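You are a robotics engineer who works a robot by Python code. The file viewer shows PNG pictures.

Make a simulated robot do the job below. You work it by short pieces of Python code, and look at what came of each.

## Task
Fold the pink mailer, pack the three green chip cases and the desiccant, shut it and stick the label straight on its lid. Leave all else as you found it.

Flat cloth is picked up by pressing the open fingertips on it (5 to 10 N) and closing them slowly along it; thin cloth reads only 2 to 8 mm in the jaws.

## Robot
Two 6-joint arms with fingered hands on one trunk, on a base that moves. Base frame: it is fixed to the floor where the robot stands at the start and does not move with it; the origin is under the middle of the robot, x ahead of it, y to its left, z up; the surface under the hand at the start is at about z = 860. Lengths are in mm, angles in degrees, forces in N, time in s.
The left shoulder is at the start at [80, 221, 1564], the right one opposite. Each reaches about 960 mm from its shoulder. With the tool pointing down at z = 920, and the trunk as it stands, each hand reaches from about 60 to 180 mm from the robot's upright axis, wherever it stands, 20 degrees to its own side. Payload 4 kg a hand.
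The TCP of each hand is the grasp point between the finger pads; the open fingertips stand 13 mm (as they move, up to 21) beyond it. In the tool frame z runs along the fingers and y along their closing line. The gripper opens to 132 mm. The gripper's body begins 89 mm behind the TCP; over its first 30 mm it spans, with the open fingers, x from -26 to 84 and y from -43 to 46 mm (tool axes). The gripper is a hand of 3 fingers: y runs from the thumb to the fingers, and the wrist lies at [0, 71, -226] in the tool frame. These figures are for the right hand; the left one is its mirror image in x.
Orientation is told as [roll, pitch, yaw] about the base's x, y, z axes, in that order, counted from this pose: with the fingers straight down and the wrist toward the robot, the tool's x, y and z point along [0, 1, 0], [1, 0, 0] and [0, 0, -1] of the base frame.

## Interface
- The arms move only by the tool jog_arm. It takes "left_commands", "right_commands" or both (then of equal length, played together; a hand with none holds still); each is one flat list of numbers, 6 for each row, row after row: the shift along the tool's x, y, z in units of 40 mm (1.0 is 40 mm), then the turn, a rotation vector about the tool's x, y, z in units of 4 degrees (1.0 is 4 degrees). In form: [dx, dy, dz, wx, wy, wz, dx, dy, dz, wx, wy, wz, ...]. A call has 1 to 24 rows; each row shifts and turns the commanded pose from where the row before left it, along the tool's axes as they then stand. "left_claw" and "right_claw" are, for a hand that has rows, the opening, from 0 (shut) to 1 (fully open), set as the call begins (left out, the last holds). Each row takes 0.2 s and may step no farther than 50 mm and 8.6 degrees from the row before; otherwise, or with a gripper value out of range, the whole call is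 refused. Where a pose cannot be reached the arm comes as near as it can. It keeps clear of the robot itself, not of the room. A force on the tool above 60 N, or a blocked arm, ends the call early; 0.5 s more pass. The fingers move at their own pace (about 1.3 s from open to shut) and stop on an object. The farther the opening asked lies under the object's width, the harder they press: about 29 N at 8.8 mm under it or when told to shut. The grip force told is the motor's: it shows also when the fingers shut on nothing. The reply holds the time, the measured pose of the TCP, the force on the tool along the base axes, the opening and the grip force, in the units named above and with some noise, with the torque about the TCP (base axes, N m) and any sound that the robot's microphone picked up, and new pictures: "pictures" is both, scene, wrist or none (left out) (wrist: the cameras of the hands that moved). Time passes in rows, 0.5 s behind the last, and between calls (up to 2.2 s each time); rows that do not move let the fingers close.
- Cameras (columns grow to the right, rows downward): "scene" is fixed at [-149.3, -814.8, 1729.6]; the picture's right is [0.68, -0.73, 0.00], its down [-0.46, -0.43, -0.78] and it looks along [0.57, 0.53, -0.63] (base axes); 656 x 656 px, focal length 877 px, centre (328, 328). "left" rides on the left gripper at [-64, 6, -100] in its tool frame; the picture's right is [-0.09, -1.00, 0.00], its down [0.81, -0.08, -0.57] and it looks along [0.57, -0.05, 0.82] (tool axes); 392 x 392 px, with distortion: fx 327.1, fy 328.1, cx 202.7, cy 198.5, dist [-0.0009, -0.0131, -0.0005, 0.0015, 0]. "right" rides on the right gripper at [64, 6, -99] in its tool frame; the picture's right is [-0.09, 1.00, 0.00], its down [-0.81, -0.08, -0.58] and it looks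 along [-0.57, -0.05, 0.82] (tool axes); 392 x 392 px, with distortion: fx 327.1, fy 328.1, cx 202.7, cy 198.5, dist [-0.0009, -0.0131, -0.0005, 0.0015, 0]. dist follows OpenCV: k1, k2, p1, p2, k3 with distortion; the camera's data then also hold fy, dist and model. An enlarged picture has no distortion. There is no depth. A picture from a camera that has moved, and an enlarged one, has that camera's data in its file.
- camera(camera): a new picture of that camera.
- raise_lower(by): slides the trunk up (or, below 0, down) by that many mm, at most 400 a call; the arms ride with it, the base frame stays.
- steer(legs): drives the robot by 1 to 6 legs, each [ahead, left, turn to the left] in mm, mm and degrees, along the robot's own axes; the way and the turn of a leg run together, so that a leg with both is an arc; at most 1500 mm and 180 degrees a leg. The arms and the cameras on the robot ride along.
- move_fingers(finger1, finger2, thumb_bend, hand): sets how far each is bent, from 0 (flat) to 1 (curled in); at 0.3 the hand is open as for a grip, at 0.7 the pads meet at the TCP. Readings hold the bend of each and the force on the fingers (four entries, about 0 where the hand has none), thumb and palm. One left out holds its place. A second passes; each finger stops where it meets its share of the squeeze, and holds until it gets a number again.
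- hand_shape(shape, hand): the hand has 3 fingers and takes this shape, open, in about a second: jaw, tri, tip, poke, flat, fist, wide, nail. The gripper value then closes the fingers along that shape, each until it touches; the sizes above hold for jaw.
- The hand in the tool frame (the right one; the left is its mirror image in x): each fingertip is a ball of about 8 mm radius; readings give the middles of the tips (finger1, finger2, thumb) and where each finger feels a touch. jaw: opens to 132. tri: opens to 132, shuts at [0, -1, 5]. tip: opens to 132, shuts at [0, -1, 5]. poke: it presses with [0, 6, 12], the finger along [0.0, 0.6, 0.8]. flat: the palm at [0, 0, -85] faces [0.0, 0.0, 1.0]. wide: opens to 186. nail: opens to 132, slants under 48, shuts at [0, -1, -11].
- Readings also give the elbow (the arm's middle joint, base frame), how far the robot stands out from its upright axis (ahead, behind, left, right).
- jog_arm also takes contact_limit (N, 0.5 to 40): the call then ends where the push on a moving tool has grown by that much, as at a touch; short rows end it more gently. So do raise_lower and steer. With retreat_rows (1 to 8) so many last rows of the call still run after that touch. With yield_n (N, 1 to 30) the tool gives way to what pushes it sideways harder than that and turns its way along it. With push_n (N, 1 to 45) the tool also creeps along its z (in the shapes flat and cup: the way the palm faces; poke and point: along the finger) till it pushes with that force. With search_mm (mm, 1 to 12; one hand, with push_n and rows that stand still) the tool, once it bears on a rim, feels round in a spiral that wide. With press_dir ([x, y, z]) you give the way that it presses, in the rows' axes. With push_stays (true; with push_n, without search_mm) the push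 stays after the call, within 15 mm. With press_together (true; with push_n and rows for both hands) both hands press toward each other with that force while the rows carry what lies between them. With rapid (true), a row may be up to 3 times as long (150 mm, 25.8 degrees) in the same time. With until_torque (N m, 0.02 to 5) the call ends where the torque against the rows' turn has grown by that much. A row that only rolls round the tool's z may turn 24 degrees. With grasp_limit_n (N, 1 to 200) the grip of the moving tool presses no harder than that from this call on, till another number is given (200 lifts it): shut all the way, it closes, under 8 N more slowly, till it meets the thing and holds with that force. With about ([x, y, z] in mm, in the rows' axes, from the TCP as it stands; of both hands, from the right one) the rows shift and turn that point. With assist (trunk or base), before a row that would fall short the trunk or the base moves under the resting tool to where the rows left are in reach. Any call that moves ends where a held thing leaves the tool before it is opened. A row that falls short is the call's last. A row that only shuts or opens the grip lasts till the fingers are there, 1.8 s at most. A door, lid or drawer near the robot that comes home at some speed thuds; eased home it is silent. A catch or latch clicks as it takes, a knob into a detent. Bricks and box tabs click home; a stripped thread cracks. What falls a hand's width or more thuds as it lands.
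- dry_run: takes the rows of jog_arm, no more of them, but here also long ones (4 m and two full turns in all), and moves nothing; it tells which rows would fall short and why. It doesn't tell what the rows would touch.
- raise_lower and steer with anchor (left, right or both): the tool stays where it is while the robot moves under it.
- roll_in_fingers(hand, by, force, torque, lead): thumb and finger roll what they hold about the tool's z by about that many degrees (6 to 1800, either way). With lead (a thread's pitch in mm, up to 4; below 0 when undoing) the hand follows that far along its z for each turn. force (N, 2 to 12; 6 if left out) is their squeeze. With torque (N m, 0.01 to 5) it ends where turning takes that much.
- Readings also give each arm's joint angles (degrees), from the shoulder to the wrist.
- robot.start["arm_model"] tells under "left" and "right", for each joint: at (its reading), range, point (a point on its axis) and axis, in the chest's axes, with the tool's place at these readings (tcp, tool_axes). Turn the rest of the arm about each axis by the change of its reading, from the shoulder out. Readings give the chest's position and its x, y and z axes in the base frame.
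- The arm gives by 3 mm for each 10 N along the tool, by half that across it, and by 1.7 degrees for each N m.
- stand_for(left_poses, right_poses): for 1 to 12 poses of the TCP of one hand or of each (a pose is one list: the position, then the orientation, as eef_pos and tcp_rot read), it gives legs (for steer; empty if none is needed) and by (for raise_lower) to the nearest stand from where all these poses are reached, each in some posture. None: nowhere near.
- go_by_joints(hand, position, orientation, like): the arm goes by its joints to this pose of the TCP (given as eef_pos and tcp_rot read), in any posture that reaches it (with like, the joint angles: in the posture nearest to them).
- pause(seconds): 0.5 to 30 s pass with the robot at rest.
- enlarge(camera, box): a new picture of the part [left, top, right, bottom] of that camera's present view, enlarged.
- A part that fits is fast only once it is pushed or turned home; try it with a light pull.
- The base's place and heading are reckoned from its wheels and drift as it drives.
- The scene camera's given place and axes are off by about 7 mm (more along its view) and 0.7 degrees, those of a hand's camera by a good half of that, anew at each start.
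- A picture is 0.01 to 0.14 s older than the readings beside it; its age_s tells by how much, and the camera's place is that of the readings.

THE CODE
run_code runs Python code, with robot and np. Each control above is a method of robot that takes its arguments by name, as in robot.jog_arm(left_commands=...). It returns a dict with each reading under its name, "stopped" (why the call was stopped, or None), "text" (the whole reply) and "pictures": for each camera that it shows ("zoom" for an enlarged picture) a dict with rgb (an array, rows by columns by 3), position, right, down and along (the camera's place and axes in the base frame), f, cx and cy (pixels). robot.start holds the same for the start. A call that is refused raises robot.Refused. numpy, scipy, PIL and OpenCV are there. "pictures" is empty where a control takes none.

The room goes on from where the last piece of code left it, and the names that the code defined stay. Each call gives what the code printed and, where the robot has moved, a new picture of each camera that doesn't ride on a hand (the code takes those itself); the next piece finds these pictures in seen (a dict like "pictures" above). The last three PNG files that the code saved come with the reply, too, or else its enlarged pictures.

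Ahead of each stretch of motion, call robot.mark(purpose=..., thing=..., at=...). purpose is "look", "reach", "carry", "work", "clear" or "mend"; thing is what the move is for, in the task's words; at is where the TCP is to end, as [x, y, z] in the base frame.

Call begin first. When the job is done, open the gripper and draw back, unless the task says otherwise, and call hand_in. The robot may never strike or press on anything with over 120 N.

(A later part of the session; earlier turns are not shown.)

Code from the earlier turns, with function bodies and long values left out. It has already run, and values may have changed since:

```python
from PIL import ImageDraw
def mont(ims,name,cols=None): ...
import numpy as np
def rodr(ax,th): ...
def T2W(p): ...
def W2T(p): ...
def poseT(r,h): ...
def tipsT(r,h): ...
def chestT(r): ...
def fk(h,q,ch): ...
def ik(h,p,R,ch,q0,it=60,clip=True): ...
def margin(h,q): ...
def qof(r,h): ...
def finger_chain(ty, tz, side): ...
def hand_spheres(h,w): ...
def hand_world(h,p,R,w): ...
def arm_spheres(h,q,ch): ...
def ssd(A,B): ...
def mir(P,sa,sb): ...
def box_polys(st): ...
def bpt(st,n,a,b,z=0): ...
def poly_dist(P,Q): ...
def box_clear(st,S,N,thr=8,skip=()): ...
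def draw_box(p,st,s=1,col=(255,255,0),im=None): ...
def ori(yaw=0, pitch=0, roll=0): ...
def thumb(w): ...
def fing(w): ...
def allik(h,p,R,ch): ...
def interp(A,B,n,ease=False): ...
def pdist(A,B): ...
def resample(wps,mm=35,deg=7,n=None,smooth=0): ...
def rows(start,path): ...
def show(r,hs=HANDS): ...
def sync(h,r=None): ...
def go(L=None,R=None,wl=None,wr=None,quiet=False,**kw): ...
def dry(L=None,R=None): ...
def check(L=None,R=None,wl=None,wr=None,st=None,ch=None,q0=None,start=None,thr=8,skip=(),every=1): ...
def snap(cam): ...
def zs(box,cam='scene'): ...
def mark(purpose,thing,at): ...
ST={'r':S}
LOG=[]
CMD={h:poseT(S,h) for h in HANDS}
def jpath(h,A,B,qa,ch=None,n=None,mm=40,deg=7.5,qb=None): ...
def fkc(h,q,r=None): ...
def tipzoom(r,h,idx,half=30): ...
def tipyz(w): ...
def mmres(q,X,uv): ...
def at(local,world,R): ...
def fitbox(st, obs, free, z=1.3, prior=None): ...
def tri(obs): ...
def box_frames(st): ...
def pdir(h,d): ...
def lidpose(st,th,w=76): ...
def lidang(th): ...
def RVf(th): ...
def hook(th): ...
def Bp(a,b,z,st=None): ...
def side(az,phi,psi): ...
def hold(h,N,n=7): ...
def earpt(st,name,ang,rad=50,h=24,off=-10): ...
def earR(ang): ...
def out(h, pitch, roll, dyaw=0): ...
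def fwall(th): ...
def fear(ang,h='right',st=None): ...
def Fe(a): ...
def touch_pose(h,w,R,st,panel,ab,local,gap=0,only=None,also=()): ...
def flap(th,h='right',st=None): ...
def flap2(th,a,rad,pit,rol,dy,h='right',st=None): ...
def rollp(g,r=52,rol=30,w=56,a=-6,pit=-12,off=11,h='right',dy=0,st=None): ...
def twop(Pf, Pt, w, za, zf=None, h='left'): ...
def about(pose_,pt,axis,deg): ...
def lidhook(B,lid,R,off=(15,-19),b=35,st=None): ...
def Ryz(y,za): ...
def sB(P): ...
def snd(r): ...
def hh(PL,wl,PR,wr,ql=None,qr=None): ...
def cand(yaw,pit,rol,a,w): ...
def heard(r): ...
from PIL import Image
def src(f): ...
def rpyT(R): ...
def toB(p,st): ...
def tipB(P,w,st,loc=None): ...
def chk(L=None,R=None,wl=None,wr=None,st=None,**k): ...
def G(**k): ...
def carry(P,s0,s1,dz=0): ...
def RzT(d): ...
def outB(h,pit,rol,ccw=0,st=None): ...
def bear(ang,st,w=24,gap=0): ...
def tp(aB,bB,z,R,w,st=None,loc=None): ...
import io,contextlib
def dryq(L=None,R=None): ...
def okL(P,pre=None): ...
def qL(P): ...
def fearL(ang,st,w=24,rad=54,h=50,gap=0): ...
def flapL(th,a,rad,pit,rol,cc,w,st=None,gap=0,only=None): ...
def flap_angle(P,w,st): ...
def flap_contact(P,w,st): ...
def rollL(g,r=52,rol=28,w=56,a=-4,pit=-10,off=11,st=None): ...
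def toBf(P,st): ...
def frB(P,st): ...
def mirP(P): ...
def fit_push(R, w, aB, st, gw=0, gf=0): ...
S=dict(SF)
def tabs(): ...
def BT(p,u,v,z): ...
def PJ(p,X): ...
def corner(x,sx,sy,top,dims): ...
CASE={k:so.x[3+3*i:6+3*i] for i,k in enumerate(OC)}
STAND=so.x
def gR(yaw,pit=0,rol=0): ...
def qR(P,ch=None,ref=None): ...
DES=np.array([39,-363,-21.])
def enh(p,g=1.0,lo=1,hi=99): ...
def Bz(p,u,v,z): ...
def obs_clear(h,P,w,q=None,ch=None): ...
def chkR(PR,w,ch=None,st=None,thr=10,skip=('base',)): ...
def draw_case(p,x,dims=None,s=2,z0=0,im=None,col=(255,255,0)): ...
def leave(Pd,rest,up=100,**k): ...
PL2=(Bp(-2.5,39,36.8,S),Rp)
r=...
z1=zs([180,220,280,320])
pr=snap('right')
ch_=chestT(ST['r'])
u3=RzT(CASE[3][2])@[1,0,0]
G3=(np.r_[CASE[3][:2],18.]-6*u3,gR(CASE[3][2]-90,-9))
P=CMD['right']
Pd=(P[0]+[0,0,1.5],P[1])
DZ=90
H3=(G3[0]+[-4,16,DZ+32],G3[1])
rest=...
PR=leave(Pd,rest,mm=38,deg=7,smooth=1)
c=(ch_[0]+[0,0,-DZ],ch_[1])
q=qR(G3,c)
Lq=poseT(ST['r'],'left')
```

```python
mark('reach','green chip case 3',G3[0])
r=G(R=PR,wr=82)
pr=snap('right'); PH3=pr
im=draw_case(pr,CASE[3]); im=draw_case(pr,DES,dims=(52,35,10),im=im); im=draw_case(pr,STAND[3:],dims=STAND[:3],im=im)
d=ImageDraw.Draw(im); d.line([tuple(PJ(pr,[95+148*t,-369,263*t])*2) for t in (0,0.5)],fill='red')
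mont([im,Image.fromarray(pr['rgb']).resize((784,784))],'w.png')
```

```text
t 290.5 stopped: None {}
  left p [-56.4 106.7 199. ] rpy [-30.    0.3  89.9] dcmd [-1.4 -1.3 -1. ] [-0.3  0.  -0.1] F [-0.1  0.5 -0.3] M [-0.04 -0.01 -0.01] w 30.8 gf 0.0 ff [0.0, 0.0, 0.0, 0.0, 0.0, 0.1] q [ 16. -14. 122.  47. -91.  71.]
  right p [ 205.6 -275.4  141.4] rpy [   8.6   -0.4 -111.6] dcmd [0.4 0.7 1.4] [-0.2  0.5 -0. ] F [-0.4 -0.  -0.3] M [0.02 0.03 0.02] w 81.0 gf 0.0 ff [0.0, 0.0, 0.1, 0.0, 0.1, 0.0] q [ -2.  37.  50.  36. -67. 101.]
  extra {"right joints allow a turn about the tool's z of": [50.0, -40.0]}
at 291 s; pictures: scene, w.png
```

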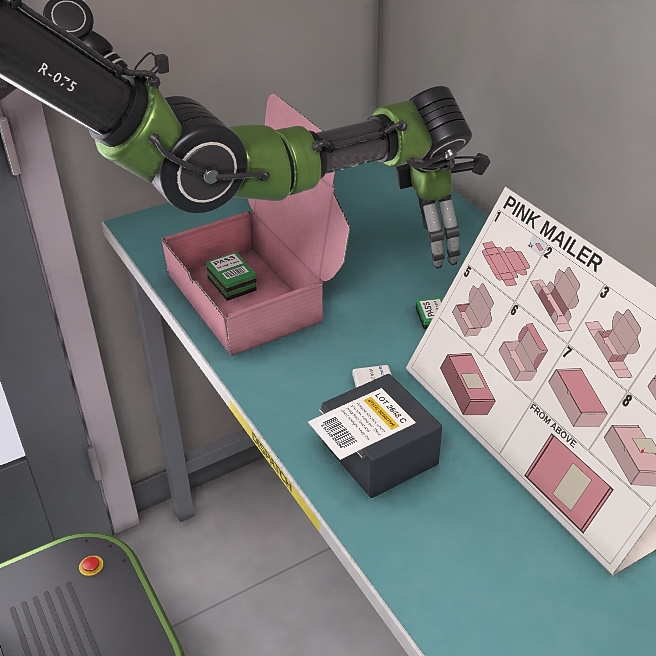

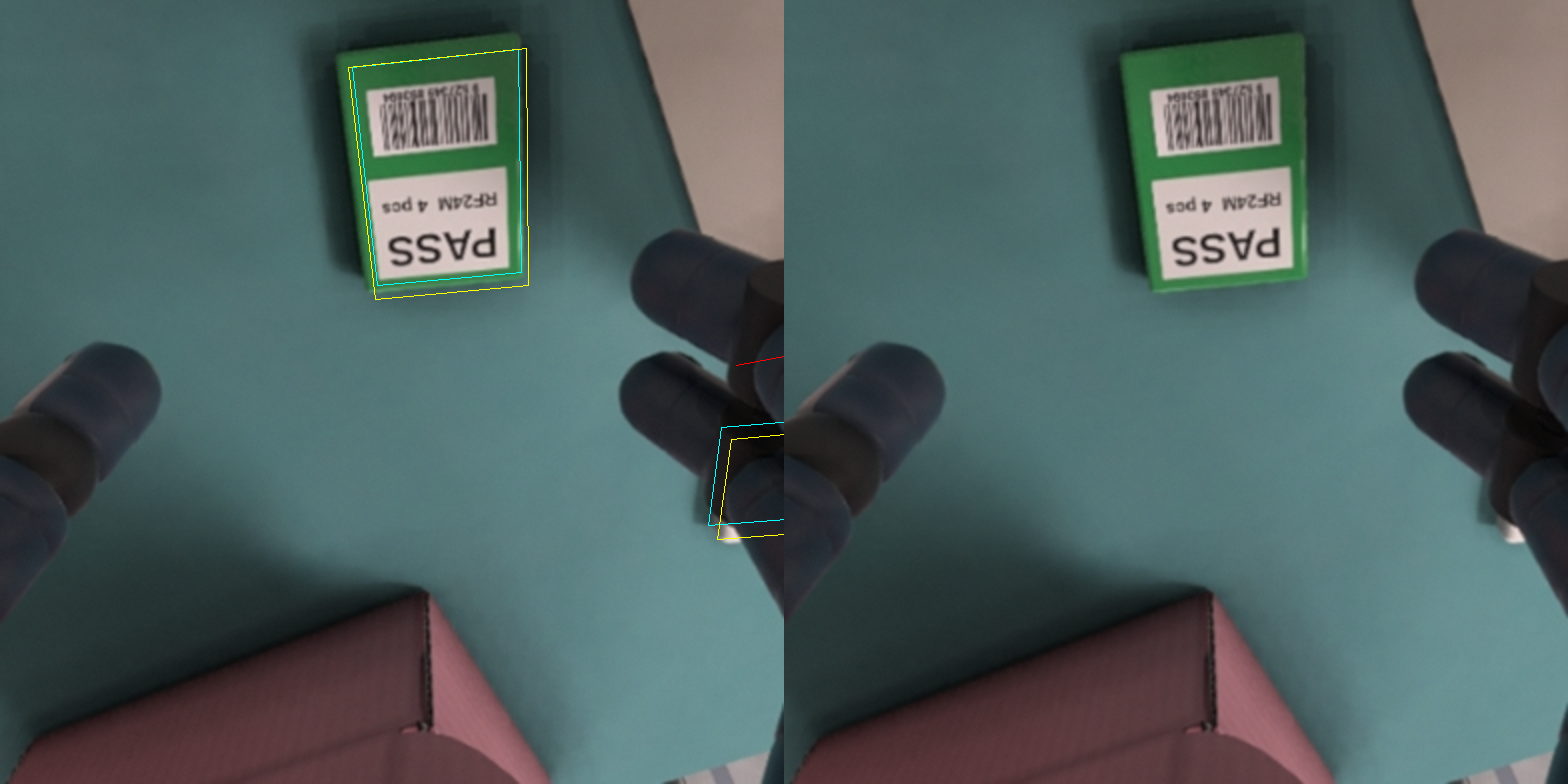

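```python
print('card foot edge',[np.round(BT(pr,u/2,v/2,2)) for u,v in [(628,0),(700,235)]])
def RL(by,**k):
    r=robot.raise_lower(by=by,**k); ST['r']=r; LOG.append(r)
    for h in CMD: CMD[h]=(CMD[h][0]+[0,0,by],CMD[h][1])
    show(r); print(heard(r)); return r
r=RL(-DZ)
ch_=chestT(r); print(ch_[0])
pr=snap('right')
im=draw_case(pr,CASE[3]); im=draw_case(pr,DES,dims=(52,35,10),im=im); im=draw_case(pr,STAND[3:],dims=STAND[:3],im=im)
mont([im,Image.fromarray(pr['rgb']).resize((784,784))],'w.png')
```

```text
card foot edge [array([ 237., -370.,    2.]), array([ 154., -370.,    2.])]
t 292.3 stopped: None {}
  left p [-55.6 107.  109.8] rpy [-30.1   0.3  89.9] dcmd [-0.6 -1.  -0.2] [-0.3 -0.1 -0.1] F [-1.1 -0.8  0.2] M [0.01 0.   0.03] w 30.8 gf 0.0 ff [0.0, 0.1, 0.0, 0.0, 0.0, 0.1] q [ 16. -14. 122.  47. -91.  71.]
  right p [ 207.  -274.5   50.4] rpy [   8.8   -0.3 -111.5] dcmd [1.8 1.6 0.4] [-0.2  0.3  0.1] F [ 0.6  0.5 -0.8] M [-0.02  0.01  0.  ] w 81.0 gf 0.1 ff [0.0, 0.0, 0.0, 0.0, 0.1, 0.0] q [ -2.  37.  50.  36. -66. 101.]
[]
[-524.34 -118.82  609.4 ]
at 292 s; pictures: scene, w.png
```

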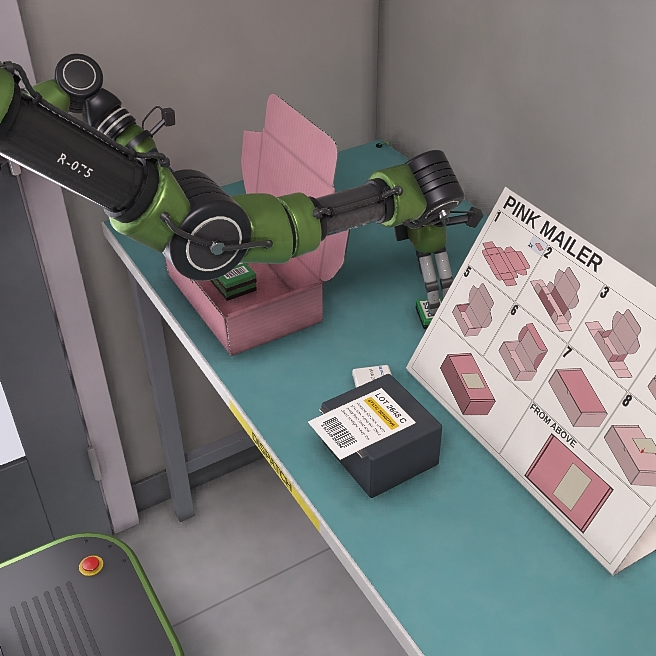

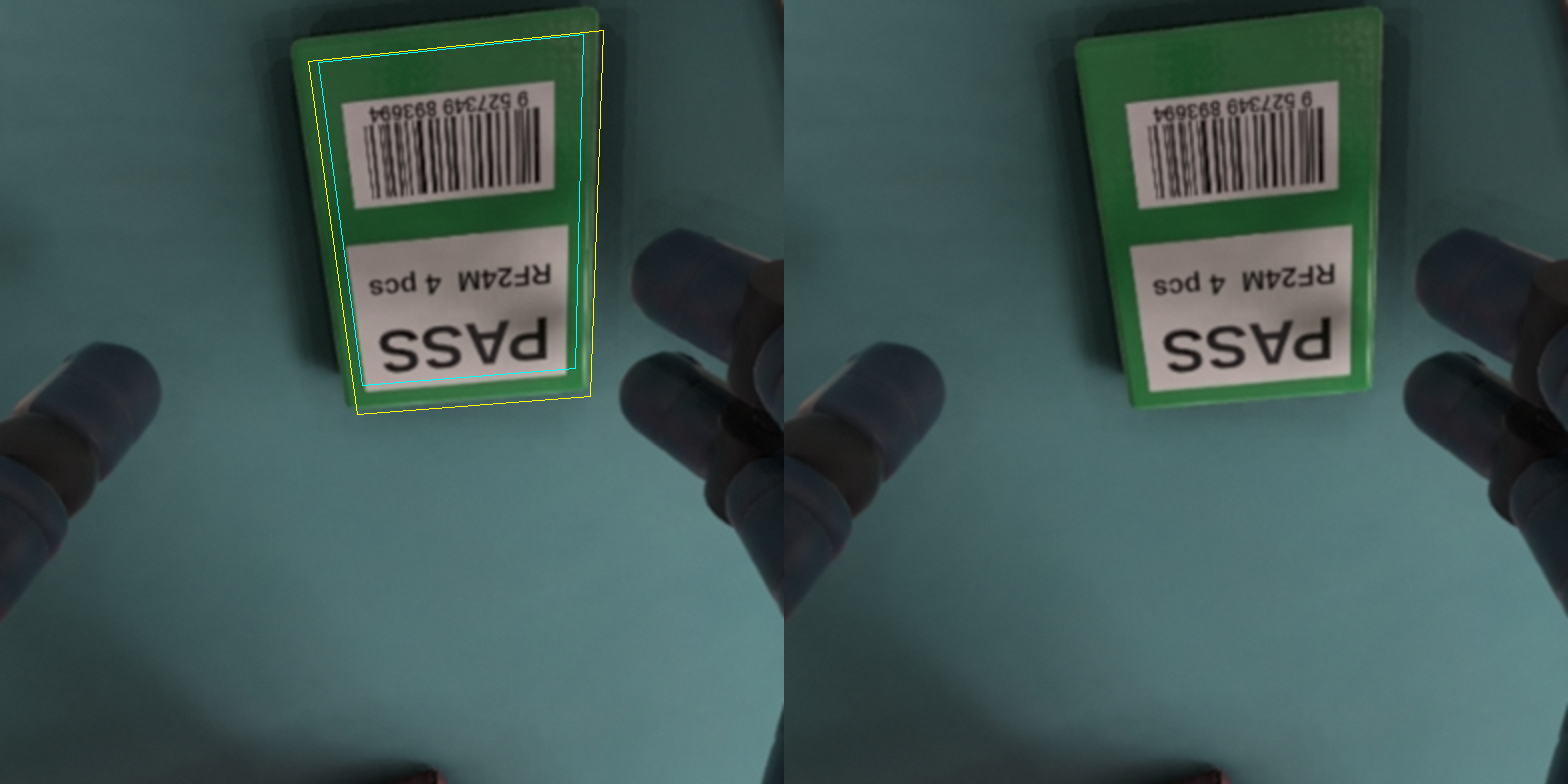

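```python
sync('right')
G3=(np.r_[CASE[3][:2],17.0]-2*u3+[0.5,1,0],gR(CASE[3][2]-90,-8.5))
wp=[CMD['right'],(G3[0]+[-1,2,22],G3[1]),G3]
PR=resample(wp,mm=12,deg=5,smooth=1)
chkR(PR,81); t=dryq(R=PR); print(t)
if t=='ok':
    r=G(R=PR,quiet=True)
    print(np.round(poseT(r,'right')[0],1),r['right_force'],r['right_finger forces'])
```

```text
0 [ 210 -283   45] [ -1  40  44  38 -64  98] dq6  {} {} 
1 [ 212 -291   38] [  0  41  40  39 -63  96] dq3  {'card': ('wrist', np.float64(23.1))} {} 
2 [ 213 -292   28] [  0  42  36  40 -61  93] dq4  {'card': ('wrist', np.float64(17.4))} {} 
3 [ 213 -293   17] [  0  44  31  41 -59  91] dq5  {'card': ('wrist', np.float64(11.8))} {} tab2
ok
[ 213.5 -293.6   16.5] [1.1, -0.8, 2.9] [0.1, 2.5, 0.1, 0.0, 0.0, 0.1]
at 294 s; pictures: scene
```

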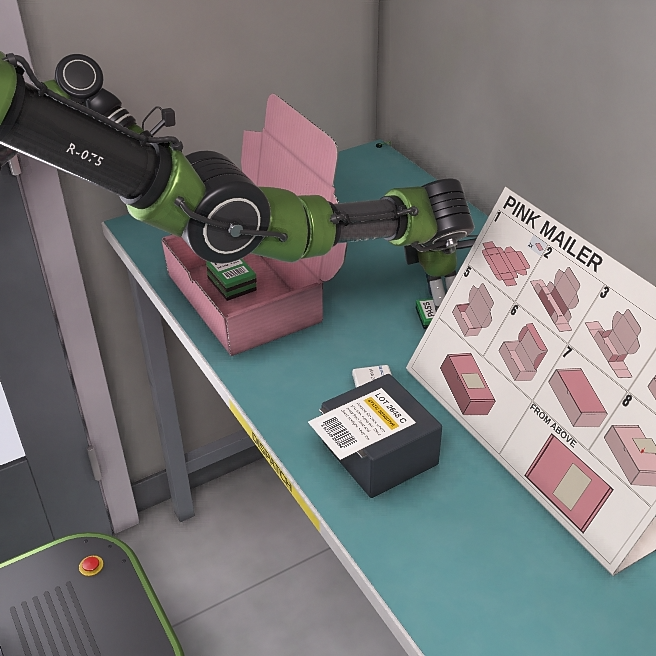

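```python
Gq=(CMD['right'][0]+[0,0,2],CMD['right'][1])
r=G(R=[Gq]*4,wr=0,grasp_limit_n=12)
print(np.round(tipsT(r,'right'),1))
pr=snap('right'); draw_case(pr,CASE[3]).save('w.png')
```

```text
t 295.8 stopped: None {}
  left p [-56.  105.5 108.9] rpy [-30.    0.3  89.8] dcmd [-1.  -2.5 -1.1] [-0.3  0.  -0.2] F [ 0.7  0.9 -0.7] M [-0.    0.01  0.03] w 30.8 gf 0.0 ff [0.1, 0.0, 0.1, 0.1, 0.1, 0.1] q [ 16. -14. 122.  47. -91.  71.]
  right p [ 212.2 -292.4   19.1] rpy [   8.7    0.2 -111.7] dcmd [-1.2  0.3  0.1] [ 0.1 -0.3 -0.1] F [0.2 0.5 0.8] M [ 0.03 -0.    0.02] w 53.0 gf 9.3 ff [1.2, 1.1, 0.0, 0.0, 2.1, 0.1] q [  0.  41.  38.  40. -61.  93.]
  extra {'left_mean force': [-0.05, 0.04, 0.15], 'right_mean force': [-0.13, 0.14, 0.22], 'right_touch': [[11.8, 29.4, 4.5], [-12.1, 29.2, 5.8], [-0.1, -26.4, 3.7]], "right joints allow a turn about the tool's z of": [50.0, -10.0]}
[[ 210.6 -331.    15.9]
 [ 189.3 -321.8   11.3]
 [ 226.4 -259.4   14.7]]
at 296 s; pictures: scene, w.png
```

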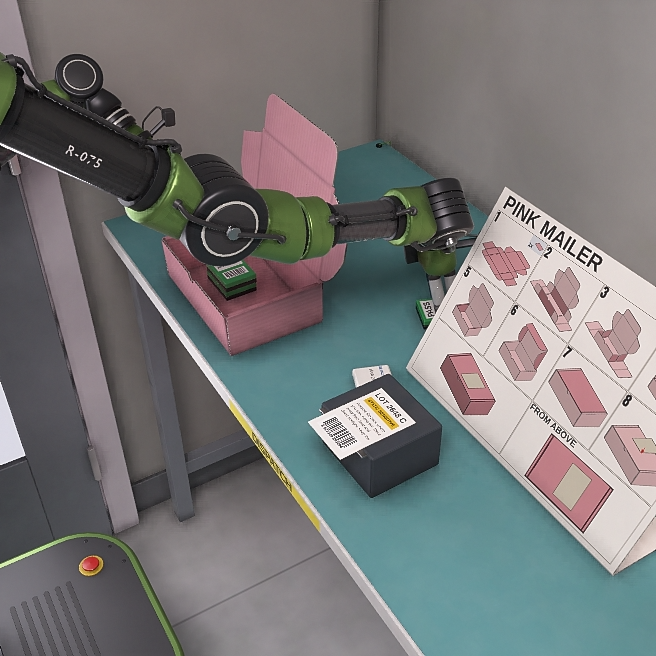

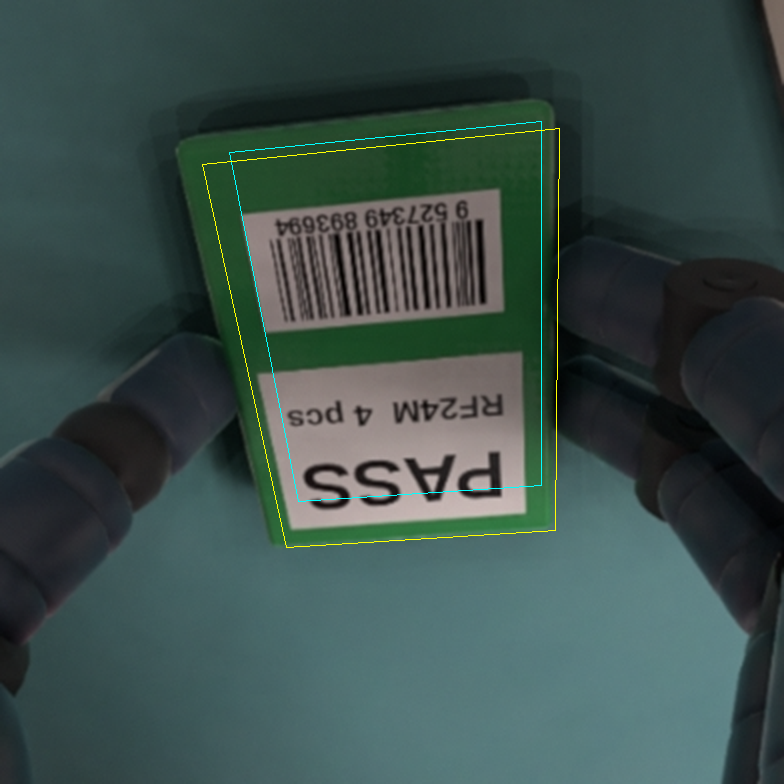

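```python
sync('right'); P=CMD['right']
U3=(P[0]+[-6,15,31],P[1])
mark('carry','green chip case 3',Bp(-1,39,54,S))
r=G(R=[P,P]+resample([P,(P[0]+[0,1,14],P[1]),U3],mm=13,deg=5,smooth=1))
if r['stopped'] is None and r['right_finger_force']>10 and r['right_grip_width']>45:
    r=RL(DZ); ch_=chestT(r)
pr=snap('right'); 
im=draw_case(pr,DES,dims=(52,35,10)); im=draw_case(pr,STAND[3:],dims=STAND[:3],im=im); im.save('w.png')
```

```text
t 297.6 stopped: None {}
  left p [-55.8 105.4 108.7] rpy [-30.    0.3  89.8] dcmd [-0.8 -2.6 -1.3] [-0.3  0.  -0.2] F [-0.7 -0.2 -0.4] M [-0.02  0.01  0.04] w 30.8 gf 0.0 ff [0.0, 0.0, 0.1, 0.0, 0.0, 0.0] q [ 16. -14. 122.  47. -91.  71.]
  right p [ 205.2 -277.3   49.6] rpy [   8.7    0.2 -111.7] dcmd [-1.   0.  -0.5] [-0. -0.  0.] F [-0.3 -0.1 -0.6] M [-0.03 -0.02  0.02] w 52.1 gf 11.7 ff [5.6, 5.7, 0.0, 0.0, 11.3, 0.0] q [ -1.  36.  51.  37. -67. 100.]
  extra {'right_touch': [[12.0, 28.4, 5.3], [-11.9, 29.9, 5.2], [-0.2, -26.7, 2.9]], "right joints allow a turn about the tool's z of": [50.0, -40.0]}
t 299.3 stopped: None {}
  left p [-55.  106.2 198.3] rpy [-30.    0.3  89.8] dcmd [ 0.  -1.8 -1.7] [-0.3  0.  -0.2] F [-0.1  0.8 -0.6] M [0.01 0.01 0.03] w 30.8 gf 0.0 ff [0.1, 0.0, 0.1, 0.1, 0.0, 0.0] q [ 16. -14. 122.  46. -91.  71.]
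  right p [ 205.9 -277.5  140.5] rpy [   8.7    0.2 -111.5] dcmd [-0.3 -0.2  0.4] [0.  0.  0.2] F [-0.9 -0.5 -0.2] M [ 0.04 -0.02 -0.02] w 52.1 gf 12.2 ff [5.7, 5.7, 0.0, 0.0, 11.4, 0.0] q [ -1.  36.  51.  37. -67. 100.]
  extra {'right_touch': [[11.8, 29.5, 5.0], [-11.6, 29.5, 4.8], [-0.2, -27.0, 3.0]]}
[]
at 299 s; pictures: scene, w.png
```

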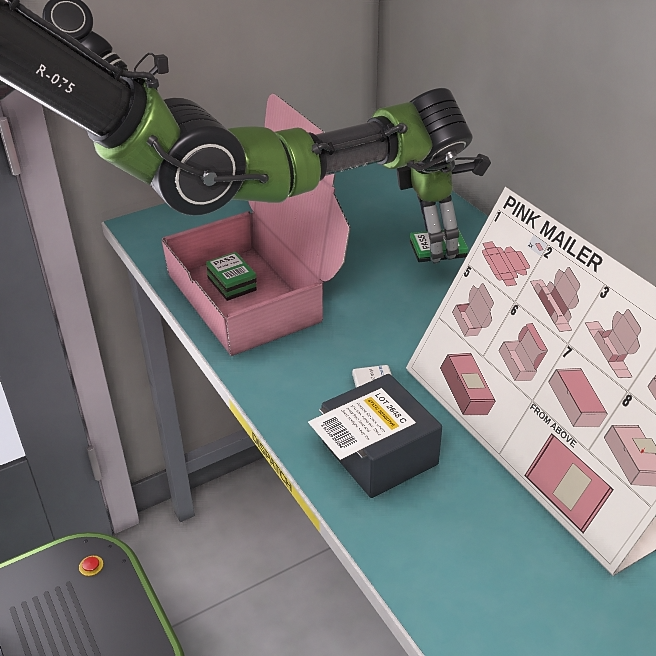

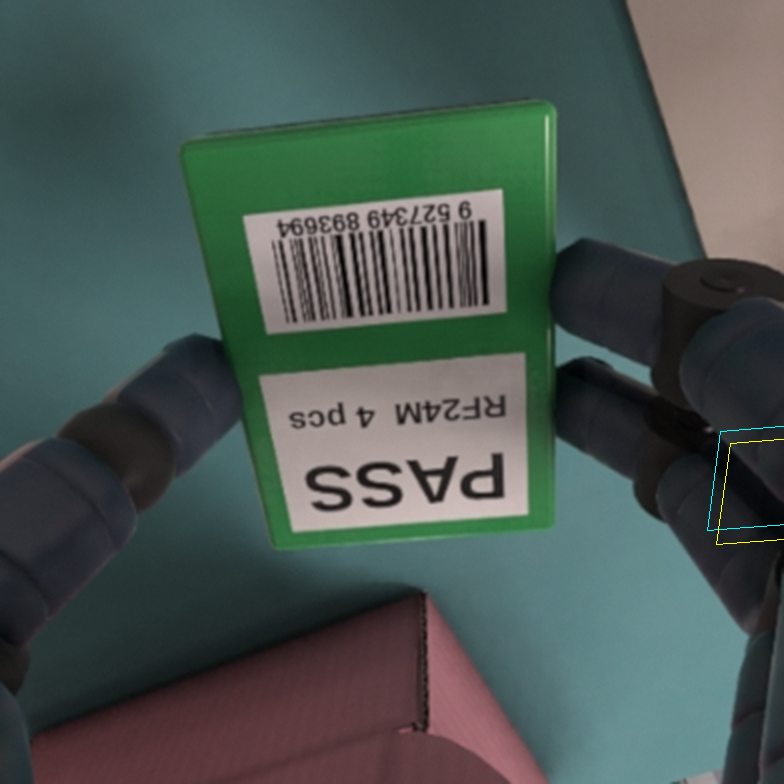

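```python
sync('right'); P=CMD['right']
Rp=gR(-90,-8.7)
PL3=(Bp(-4,39,56.8,S),Rp); HV3=(Bp(-4,38,80,S),Rp)
wp=[P,(np.array([160.,-285,140]),P[1]),(np.array([115.,-322,140]),gR(-110,-8.7)),(np.array([55.,-354,136]),gR(-107,-8.7)),(np.array([-10.,-332,130]),gR(-103,-8.7)),(np.array([-42.,-230,124]),gR(-98,-8.7)),(np.array([-42.,-95,116]),gR(-92,-8.7)),(Bp(-4,32,102,S),Rp),HV3]
PR=resample(wp,mm=38,deg=7,smooth=1)
t=dryq(R=PR); print(t,len(PR)); 
f=io.StringIO()
with contextlib.redirect_stdout(f): chkR(PR+[PL3],54,thr=18)
bad=[l for l in f.getvalue().split('\n') if "'" in l or 'ERR' in l]; print(bad)
```

```text
ok 15
["15 [-39 -44  57] [-31  10  77  34 -62 108] dq4  {} {'sL': ('th', 17.2), 'iL': ('th', 17.2)} "]
at 299 s; pictures: scene
```

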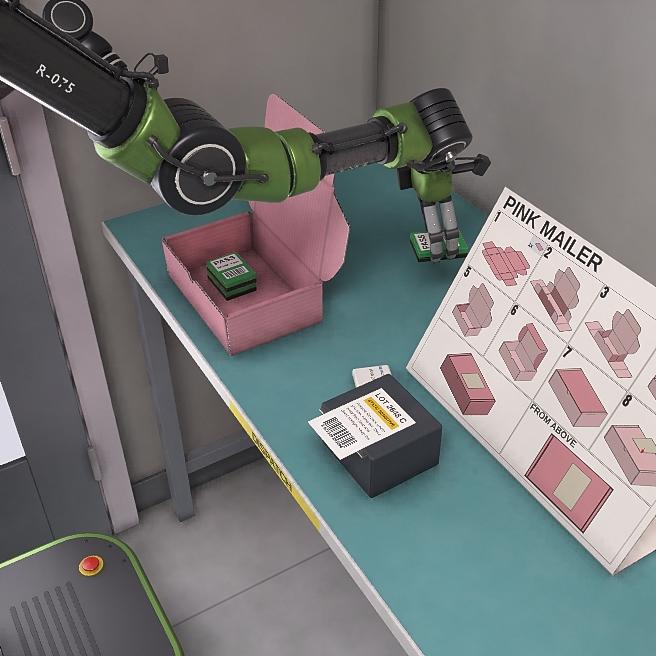

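```python
r=G(R=PR,quiet=True); print(r['stopped'],np.round(toB(poseT(r,'right')[0],S),1),r['right_grip_width'])
if r['stopped'] is None and r['right_grip_width']>45:
    sync('right')
    r=G(R=interp(CMD['right'],PL3,3,ease=True))
    print(np.round(toB(poseT(r,'right')[0],S),1))
z1=zs([180,215,280,315]); pr=snap('right'); mont([z1,Image.fromarray(pr['rgb']).resize((656,656))],'z1.png')
```

```text
None [-5.2 41.1 81. ] 52.1
t 304.8 stopped: None {}
  left p [-55.3 106.6 198.7] rpy [-30.    0.3  89.8] dcmd [-0.3 -1.4 -1.3] [-0.3  0.  -0.2] F [ 0.5 -0.9 -0.8] M [ 0.02  0.01 -0.03] w 30.8 gf 0.0 ff [0.1, 0.1, 0.0, 0.0, 0.0, 0.0] q [ 16. -13. 121.  46. -91.  71.]
  right p [-39.5 -44.7  57.6] rpy [  8.7  -0.1 -89.9] dcmd [-0.5 -1.2  0.8] [-0.1 -0.   0.1] F [-0.1 -1.1 -1. ] M [-0.01  0.01  0.03] w 52.1 gf 11.5 ff [5.7, 5.7, 0.1, 0.0, 11.4, 0.0] q [-31.   9.  78.  34. -62. 108.]
  extra {'right_touch': [[12.5, 28.7, 5.1], [-12.2, 30.0, 4.3], [0.2, -26.8, 3.6]], "right joints allow a turn about the tool's z of": [40.0, -170.0]}
[-4.5 37.8 57.6]
at 305 s; pictures: scene, z1.png
```

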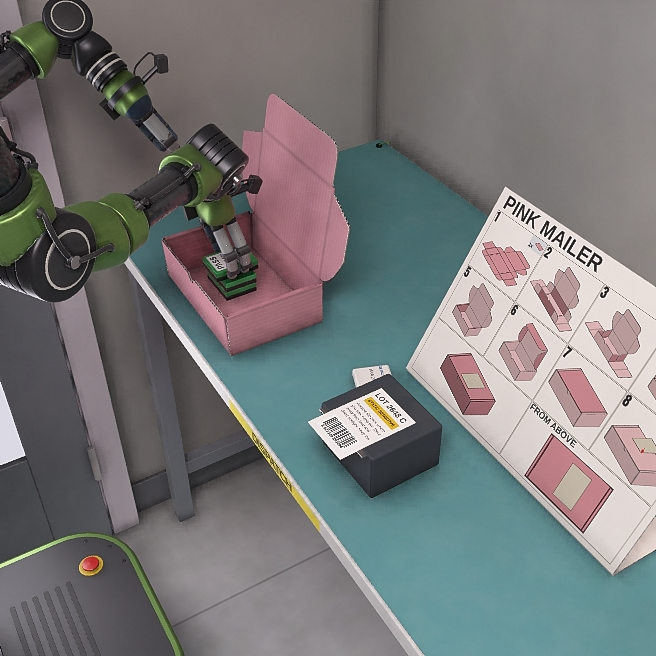

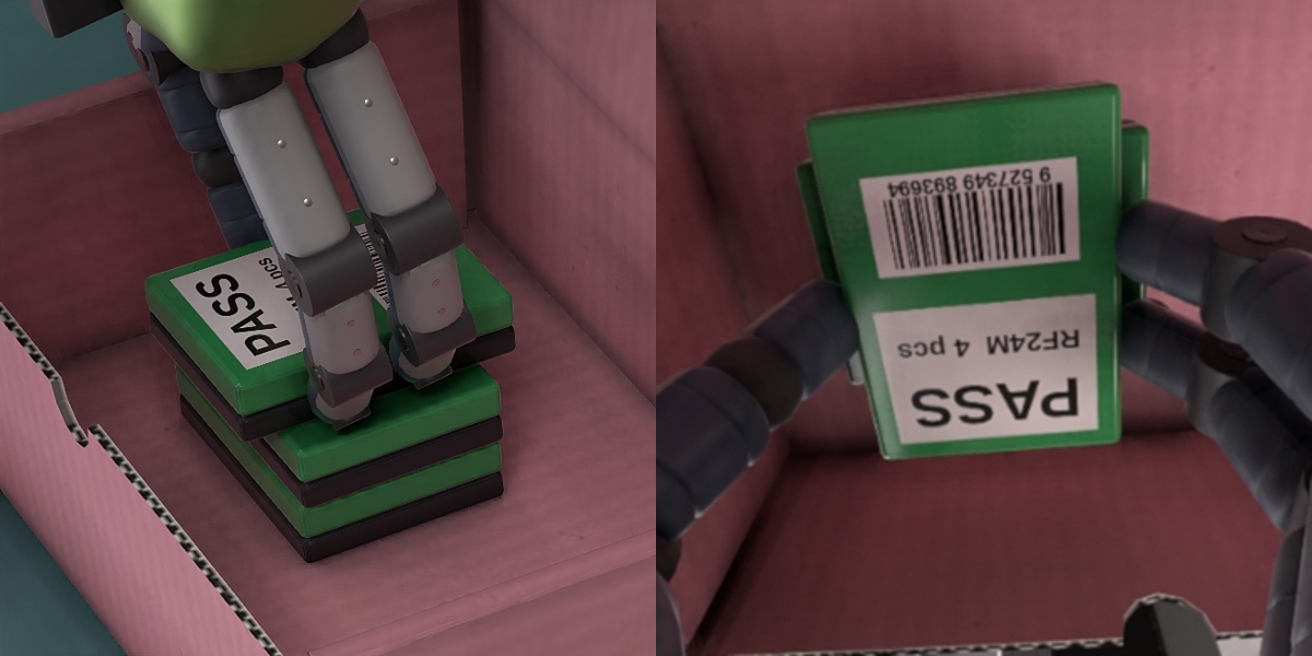

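```python
ud=RzT(DES[2])@[1,0,0]
res=[]
for dyw in (0,8,16,-10):
  for pit in (-6,0,8):
    for rol in (0,-5,-9):
      for off in (0,6):
        P=(np.r_[DES[:2],16.]+off*ud,gR(DES[2]-90+dyw,pit,rol)); q=qR(P)
        if q is None: continue
        m=[]
        for dz in (0,15,30):
            o=obs_clear('right',(P[0]+[0,0,dz],P[1]),50,q); m.append(min([v[1] for v in o.values()]+[25]))
        bc=box_clear(S,*hand_world('right',*P,50),30)
        res.append((float(min(m)),dyw,pit,rol,off,obs_clear('right',P,50,q),bc))
res.sort(key=lambda x:-x[0])
for x in res[:6]+[x for x in res if x[3]==0][:8]+[x for x in res if x[1]==0][:5]: print(x)
```

```text
(12.3, 0, 0, -9, 6, {'stand': ('f1', np.float64(12.3)), 'card': ('cam', np.float64(22.6))}, {})
(12.1, 8, -6, -9, 0, {'stand': ('f1', np.float64(12.1))}, {})
(12.0, 8, 0, -9, 0, {'stand': ('f2', np.float64(12.0))}, {})
(11.4, 0, 8, -9, 0, {'stand': ('f1', np.float64(12.1)), 'card': ('cam', np.float64(11.4))}, {})
(11.2, -10, -6, -9, 0, {'stand': ('f1', np.float64(11.2))}, {})
(10.7, 8, -6, -9, 6, {'stand': ('f2', np.float64(10.7))}, {})
(5.9, 0, 8, 0, 0, {'stand': ('f2', np.float64(5.9)), 'card': ('cam', np.float64(16.2))}, {})
(5.8, 0, 0, 0, 6, {'stand': ('f1', np.float64(5.8))}, {})
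(5.1, 8, -6, 0, 0, {'stand': ('f1', np.float64(5.1))}, {})
(4.9, 16, 8, 0, 6, {'stand': ('f2', np.float64(4.9)), 'card': ('cam', np.float64(5.4))}, {})
(4.4, -10, -6, 0, 0, {'stand': ('f1', np.float64(4.4))}, {})
(4.3, 8, 0, 0, 0, {'stand': ('f2', np.float64(4.3))}, {})
(3.6, 0, 8, 0, 6, {'stand': ('f2', np.float64(3.6)), 'card': ('cam', np.float64(11.3))}, {})
(3.2, 8, -6, 0, 6, {'stand': ('f2', np.float64(3.2))}, {})
(12.3, 0, 0, -9, 6, {'stand': ('f1', np.float64(12.3)), 'card': ('cam', np.float64(22.6))}, {})
(11.4, 0, 8, -9, 0, {'stand': ('f1', np.float64(12.1)), 'card': ('cam', np.float64(11.4))}, {})
(10.6, 0, -6, -9, 6, {'stand': ('f1', np.float64(10.6))}, {})
(10.2, 0, 0, -9, 0, {'stand': ('f1', np.float64(10.2))}, {})
(9.8, 0, -6, -9, 0, {'stand': ('f1', np.float64(9.8))}, {})
at 305 s; pictures: none, as the robot has not moved
```

```python
vd=RzT(DES[2])@[0,1,0]
GD=(np.r_[DES[:2],15.5]+12*vd+3*ud,gR(DES[2]-90,0))
HD=(GD[0]+[0,0,40],GD[1])
sync('right'); P=CMD['right']; Pd=(P[0]+[0,0,-0.8],P[1])
rest=[(Bp(-6,0,116,S),gR(-92,-8)),(np.array([-40.,-225,120]),gR(-99,-6)),(np.array([-5.,-325,112]),gR(-106,-3)),(np.array([36.,-351,92]),GD[1]),HD]
PR=[Pd,Pd]+resample([Pd,(Pd[0]+[0,-2,32],Pd[1])]+rest,mm=36,deg=7,smooth=1)
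chkR(PR+[GD],74,thr=22); print(dryq(R=PR+[GD]))
```

```text
0 [-40 -45  57] [-31  10  78  34 -62 108] dq0  {} {'eFL': ('th', 20.4), 'oL': ('th', 18.5), 'sL': ('th', 12.5), 'iL': ('th', 12.5)} 
1 [-40 -45  57] [-31  10  78  34 -62 108] dq0  {} {'eFL': ('th', 20.4), 'oL': ('th', 18.5), 'sL': ('th', 12.5), 'iL': ('th', 12.5)} 
2 [-40 -49  90] [-31   9  84  32 -67 111] dq6  {} {} 
3 [-41 -77 112] [-28   6  91  32 -72 113] dq6  {} {} 
4 [ -41 -110  117] [-24   4  94  33 -75 112] dq4  {} {} 
5 [ -41 -144  118] [-19   2  97  34 -77 110] dq4  {} {} 
6 [ -40 -179  119] [-14   1  98  35 -79 108] dq4  {} {} 
7 [ -40 -213  120] [ -9   0 100  36 -82 106] dq4  {} {} 
8 [ -32 -247  118] [ -4   1  99  37 -84 104] dq4  {} {} 
9 [ -21 -279  116] [  0   2  97  38 -86 102] dq4  {} {} 
10 [ -10 -312  113] [  5   4  94  39 -87 101] dq4  {} {} 
11 [  11 -335  104] [  8   8  87  39 -87 100] dq6  {} {'wR': ('th', 19.7)} 
12 [  37 -351   89] [  9  14  78  39 -84 100] dq9  {} {} 
13 [  46 -353   56] [  9  16  69  40 -79  96] dq8  {'stand': ('f1', np.float64(15.6))} {} 
14 [  46 -353   16] [  9  18  59  41 -73  90] dq9  {'stand': ('f1', np.float64(10.8))} {} tab2
ok
at 305 s; pictures: scene
```

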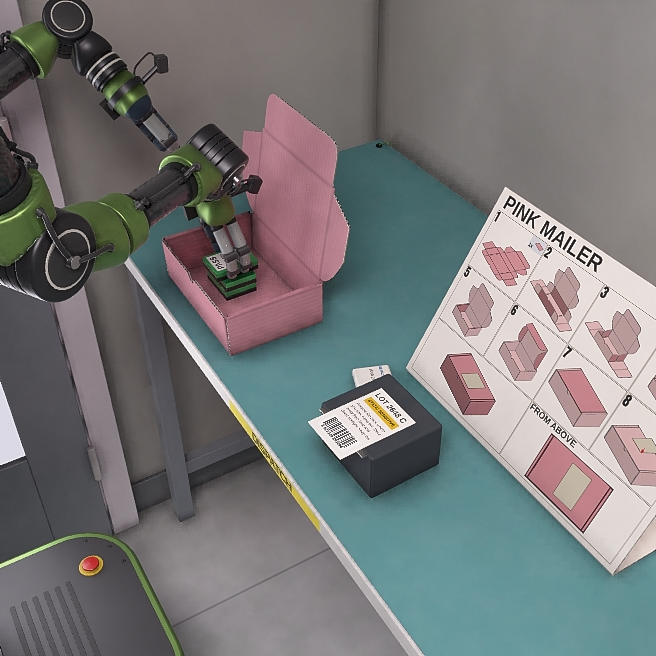

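```python
mark('reach','desiccant',GD[0])
r=G(R=PR,wr=74)
pr=snap('right')
im=draw_case(pr,DES,dims=(52,35,10)); im=draw_case(pr,STAND[3:],dims=STAND[:3],im=im)
mont([im,Image.fromarray(pr['rgb']).resize((784,784))],'w.png')
z1=zs([150,200,330,380]); z2=zs([320,310,420,410]); mont([z1,z2],'z1.png')
```

```text
t 309.1 stopped: None {}
  left p [-56.7 105.7 197.9] rpy [-30.    0.2  89.7] dcmd [-1.7 -2.3 -2.1] [-0.2  0.  -0.3] F [-0.2 -0.2  0.2] M [-0.02 -0.02  0.01] w 30.8 gf 0.1 ff [0.0, 0.0, 0.1, 0.0, 0.0, 0.0] q [ 16. -14. 122.  46. -91.  71.]
  right p [  47.2 -351.8   52.8] rpy [  -0.3    0.2 -111.1] dcmd [ 1.1  1.1 -2.7] [ 0.3  0.2 -0.1] F [-0.2  0.   0. ] M [ 0.02  0.03 -0.01] w 74.5 gf 0.0 ff [0.0, 0.0, 0.0, 0.0, 0.1, 0.1] q [  9.  16.  68.  40. -78.  96.]
  extra {"right joints allow a turn about the tool's z of": [60.0, -280.0]}
at 309 s; pictures: scene, w.png, z1.png
```

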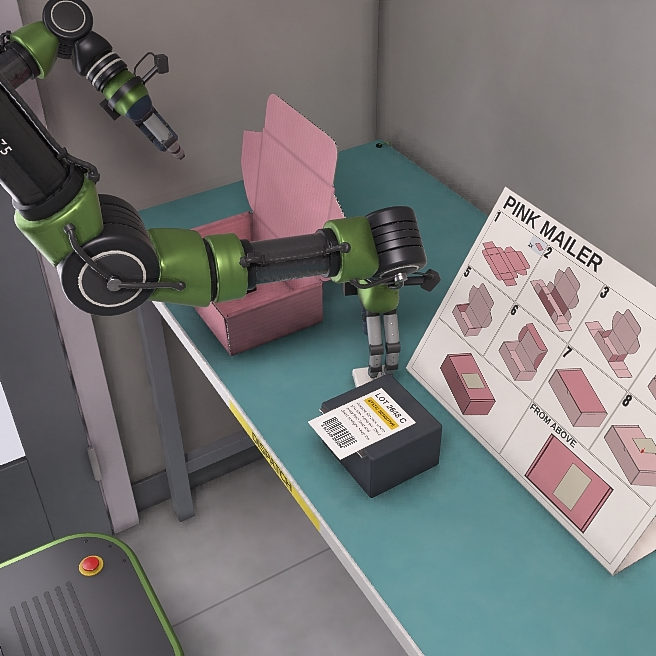

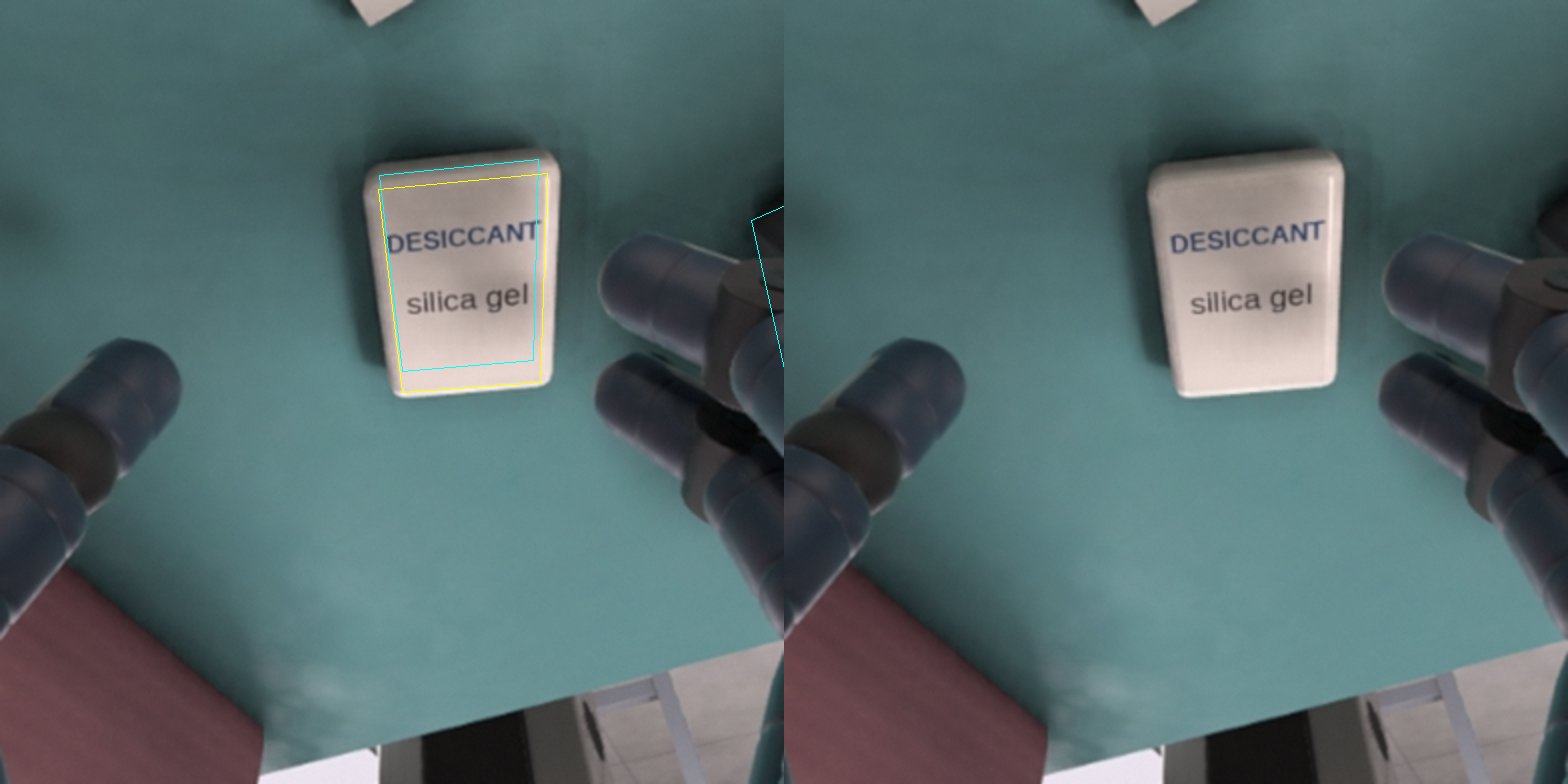

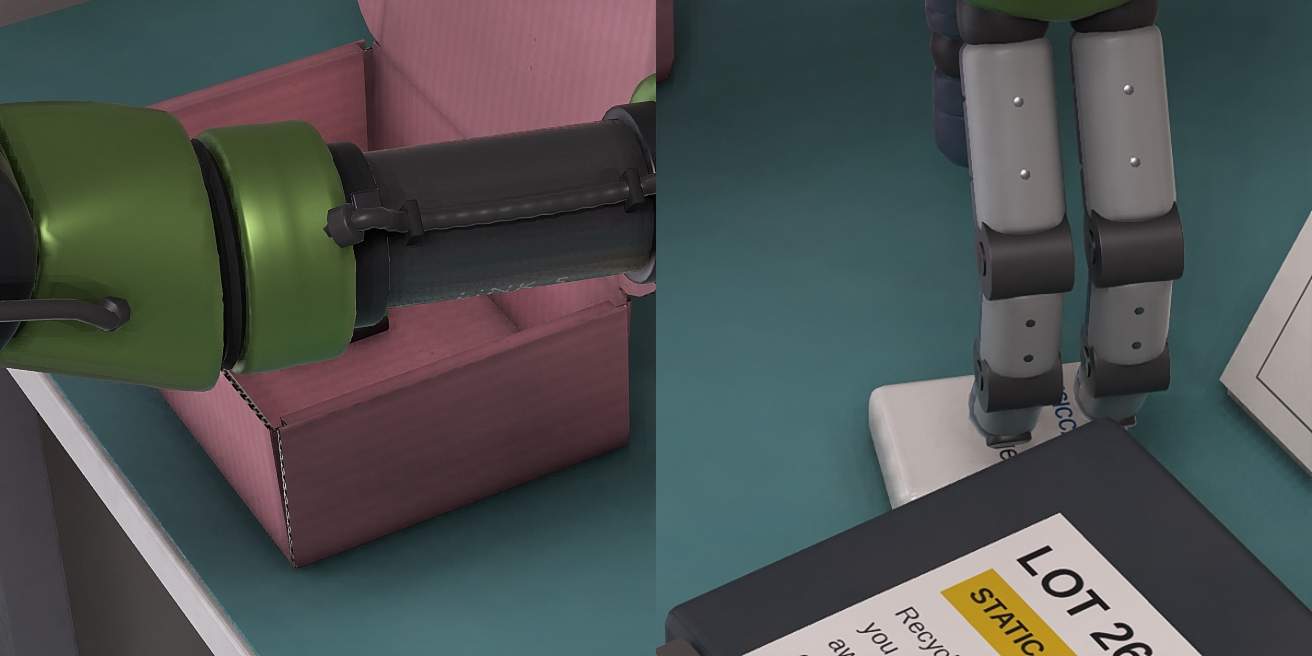

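```python
sync('right')
GD=(np.r_[DES[:2],15.6]+11*vd+1.5*ud,GD[1])
r=G(R=interp(CMD['right'],GD,4,ease=True),quiet=True)
print(np.round(poseT(r,'right')[0],1),r['right_force'],r['right_finger forces'],np.round(tipsT(r,'right'),1))
pr=snap('right'); draw_case(pr,DES,dims=(55,38,10)).save('w.png')
```

```text
[  46.2 -355.8   14.2] [0.3, 0.6, 1.5] [0.0, 1.0, 0.0, 0.1, 0.0, 0.0] [[  41.3 -402.3    9.5]
 [  19.1 -394.5    9.9]
 [  62.6 -313.2    8.7]]
at 310 s; pictures: scene, w.png
```

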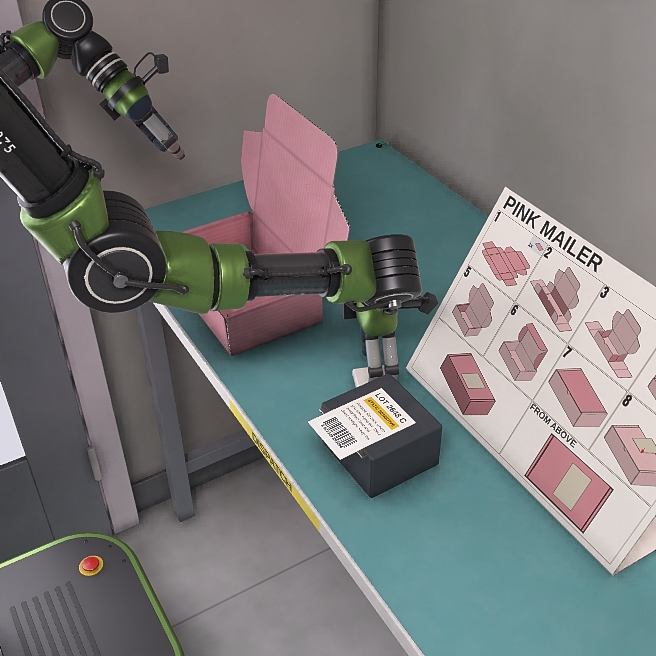

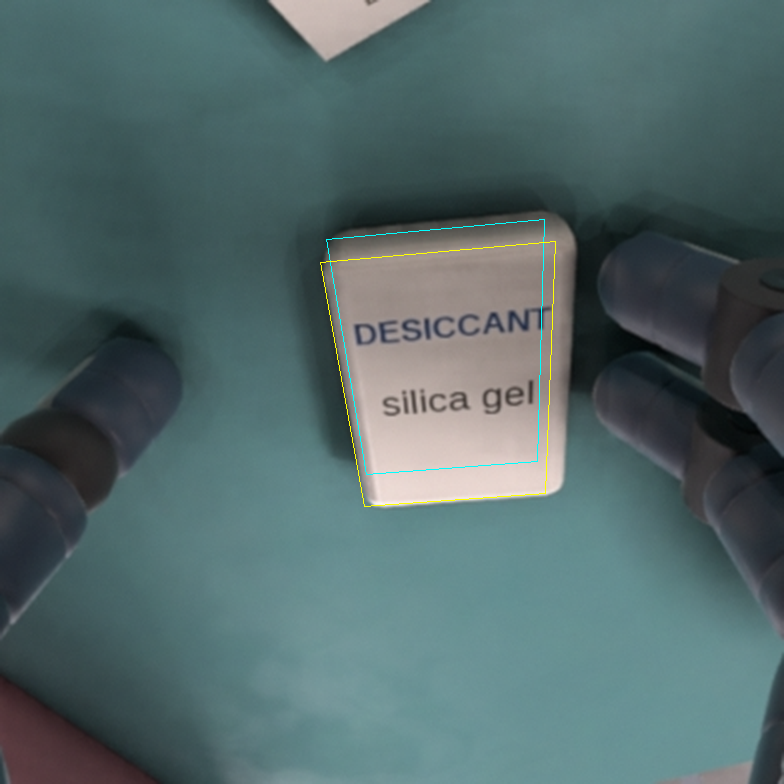

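```python
print(r.get('right_touch'))
Gq=(CMD['right'][0]+[0,0,1.0],CMD['right'][1])
r=G(R=[Gq]*6,wr=0,grasp_limit_n=6)
print(np.round(tipsT(r,'right'),1))
pr=snap('right'); draw_case(pr,DES,dims=(55,38,10)).save('w.png')
```

```text
[None, [-13.3, 46.8, 14.2], None]
t 312.4 stopped: None {}
  left p [-55.8 105.4 198.5] rpy [-30.    0.3  89.8] dcmd [-0.8 -2.6 -1.5] [-0.3  0.  -0.2] F [-0.1 -0.  -0.4] M [-0.03  0.   -0.08] w 30.8 gf 0.1 ff [0.1, 0.1, 0.0, 0.0, 0.1, 0.0] q [ 16. -14. 122.  46. -91.  71.]
  right p [  46.5 -355.3   14.5] rpy [   0.3   -0.1 -111. ] dcmd [ 2.1 -2.1 -2.1] [-0.2 -0.2  0. ] F [ 0.6 -0.3  0.3] M [-0.05 -0.03  0.02] w 36.1 gf 5.5 ff [3.7, 4.1, 0.1, 0.1, 7.0, 0.0] q [  9.  17.  60.  41. -73.  90.]
  extra {'left_mean force': [-0.05, 0.02, -0.03], 'right_mean force': [-0.17, -0.08, 0.46], 'right_touch': [[11.1, 20.4, 4.8], [-12.1, 22.4, 6.8], [1.3, -18.3, 4.2]], "right joints allow a turn about the tool's z of": [60.0, -80.0]}
[[  48.2 -384.2    9.6]
 [  24.8 -377.     9.8]
 [  55.8 -331.2   10.5]]
at 312 s; pictures: scene, w.png
```

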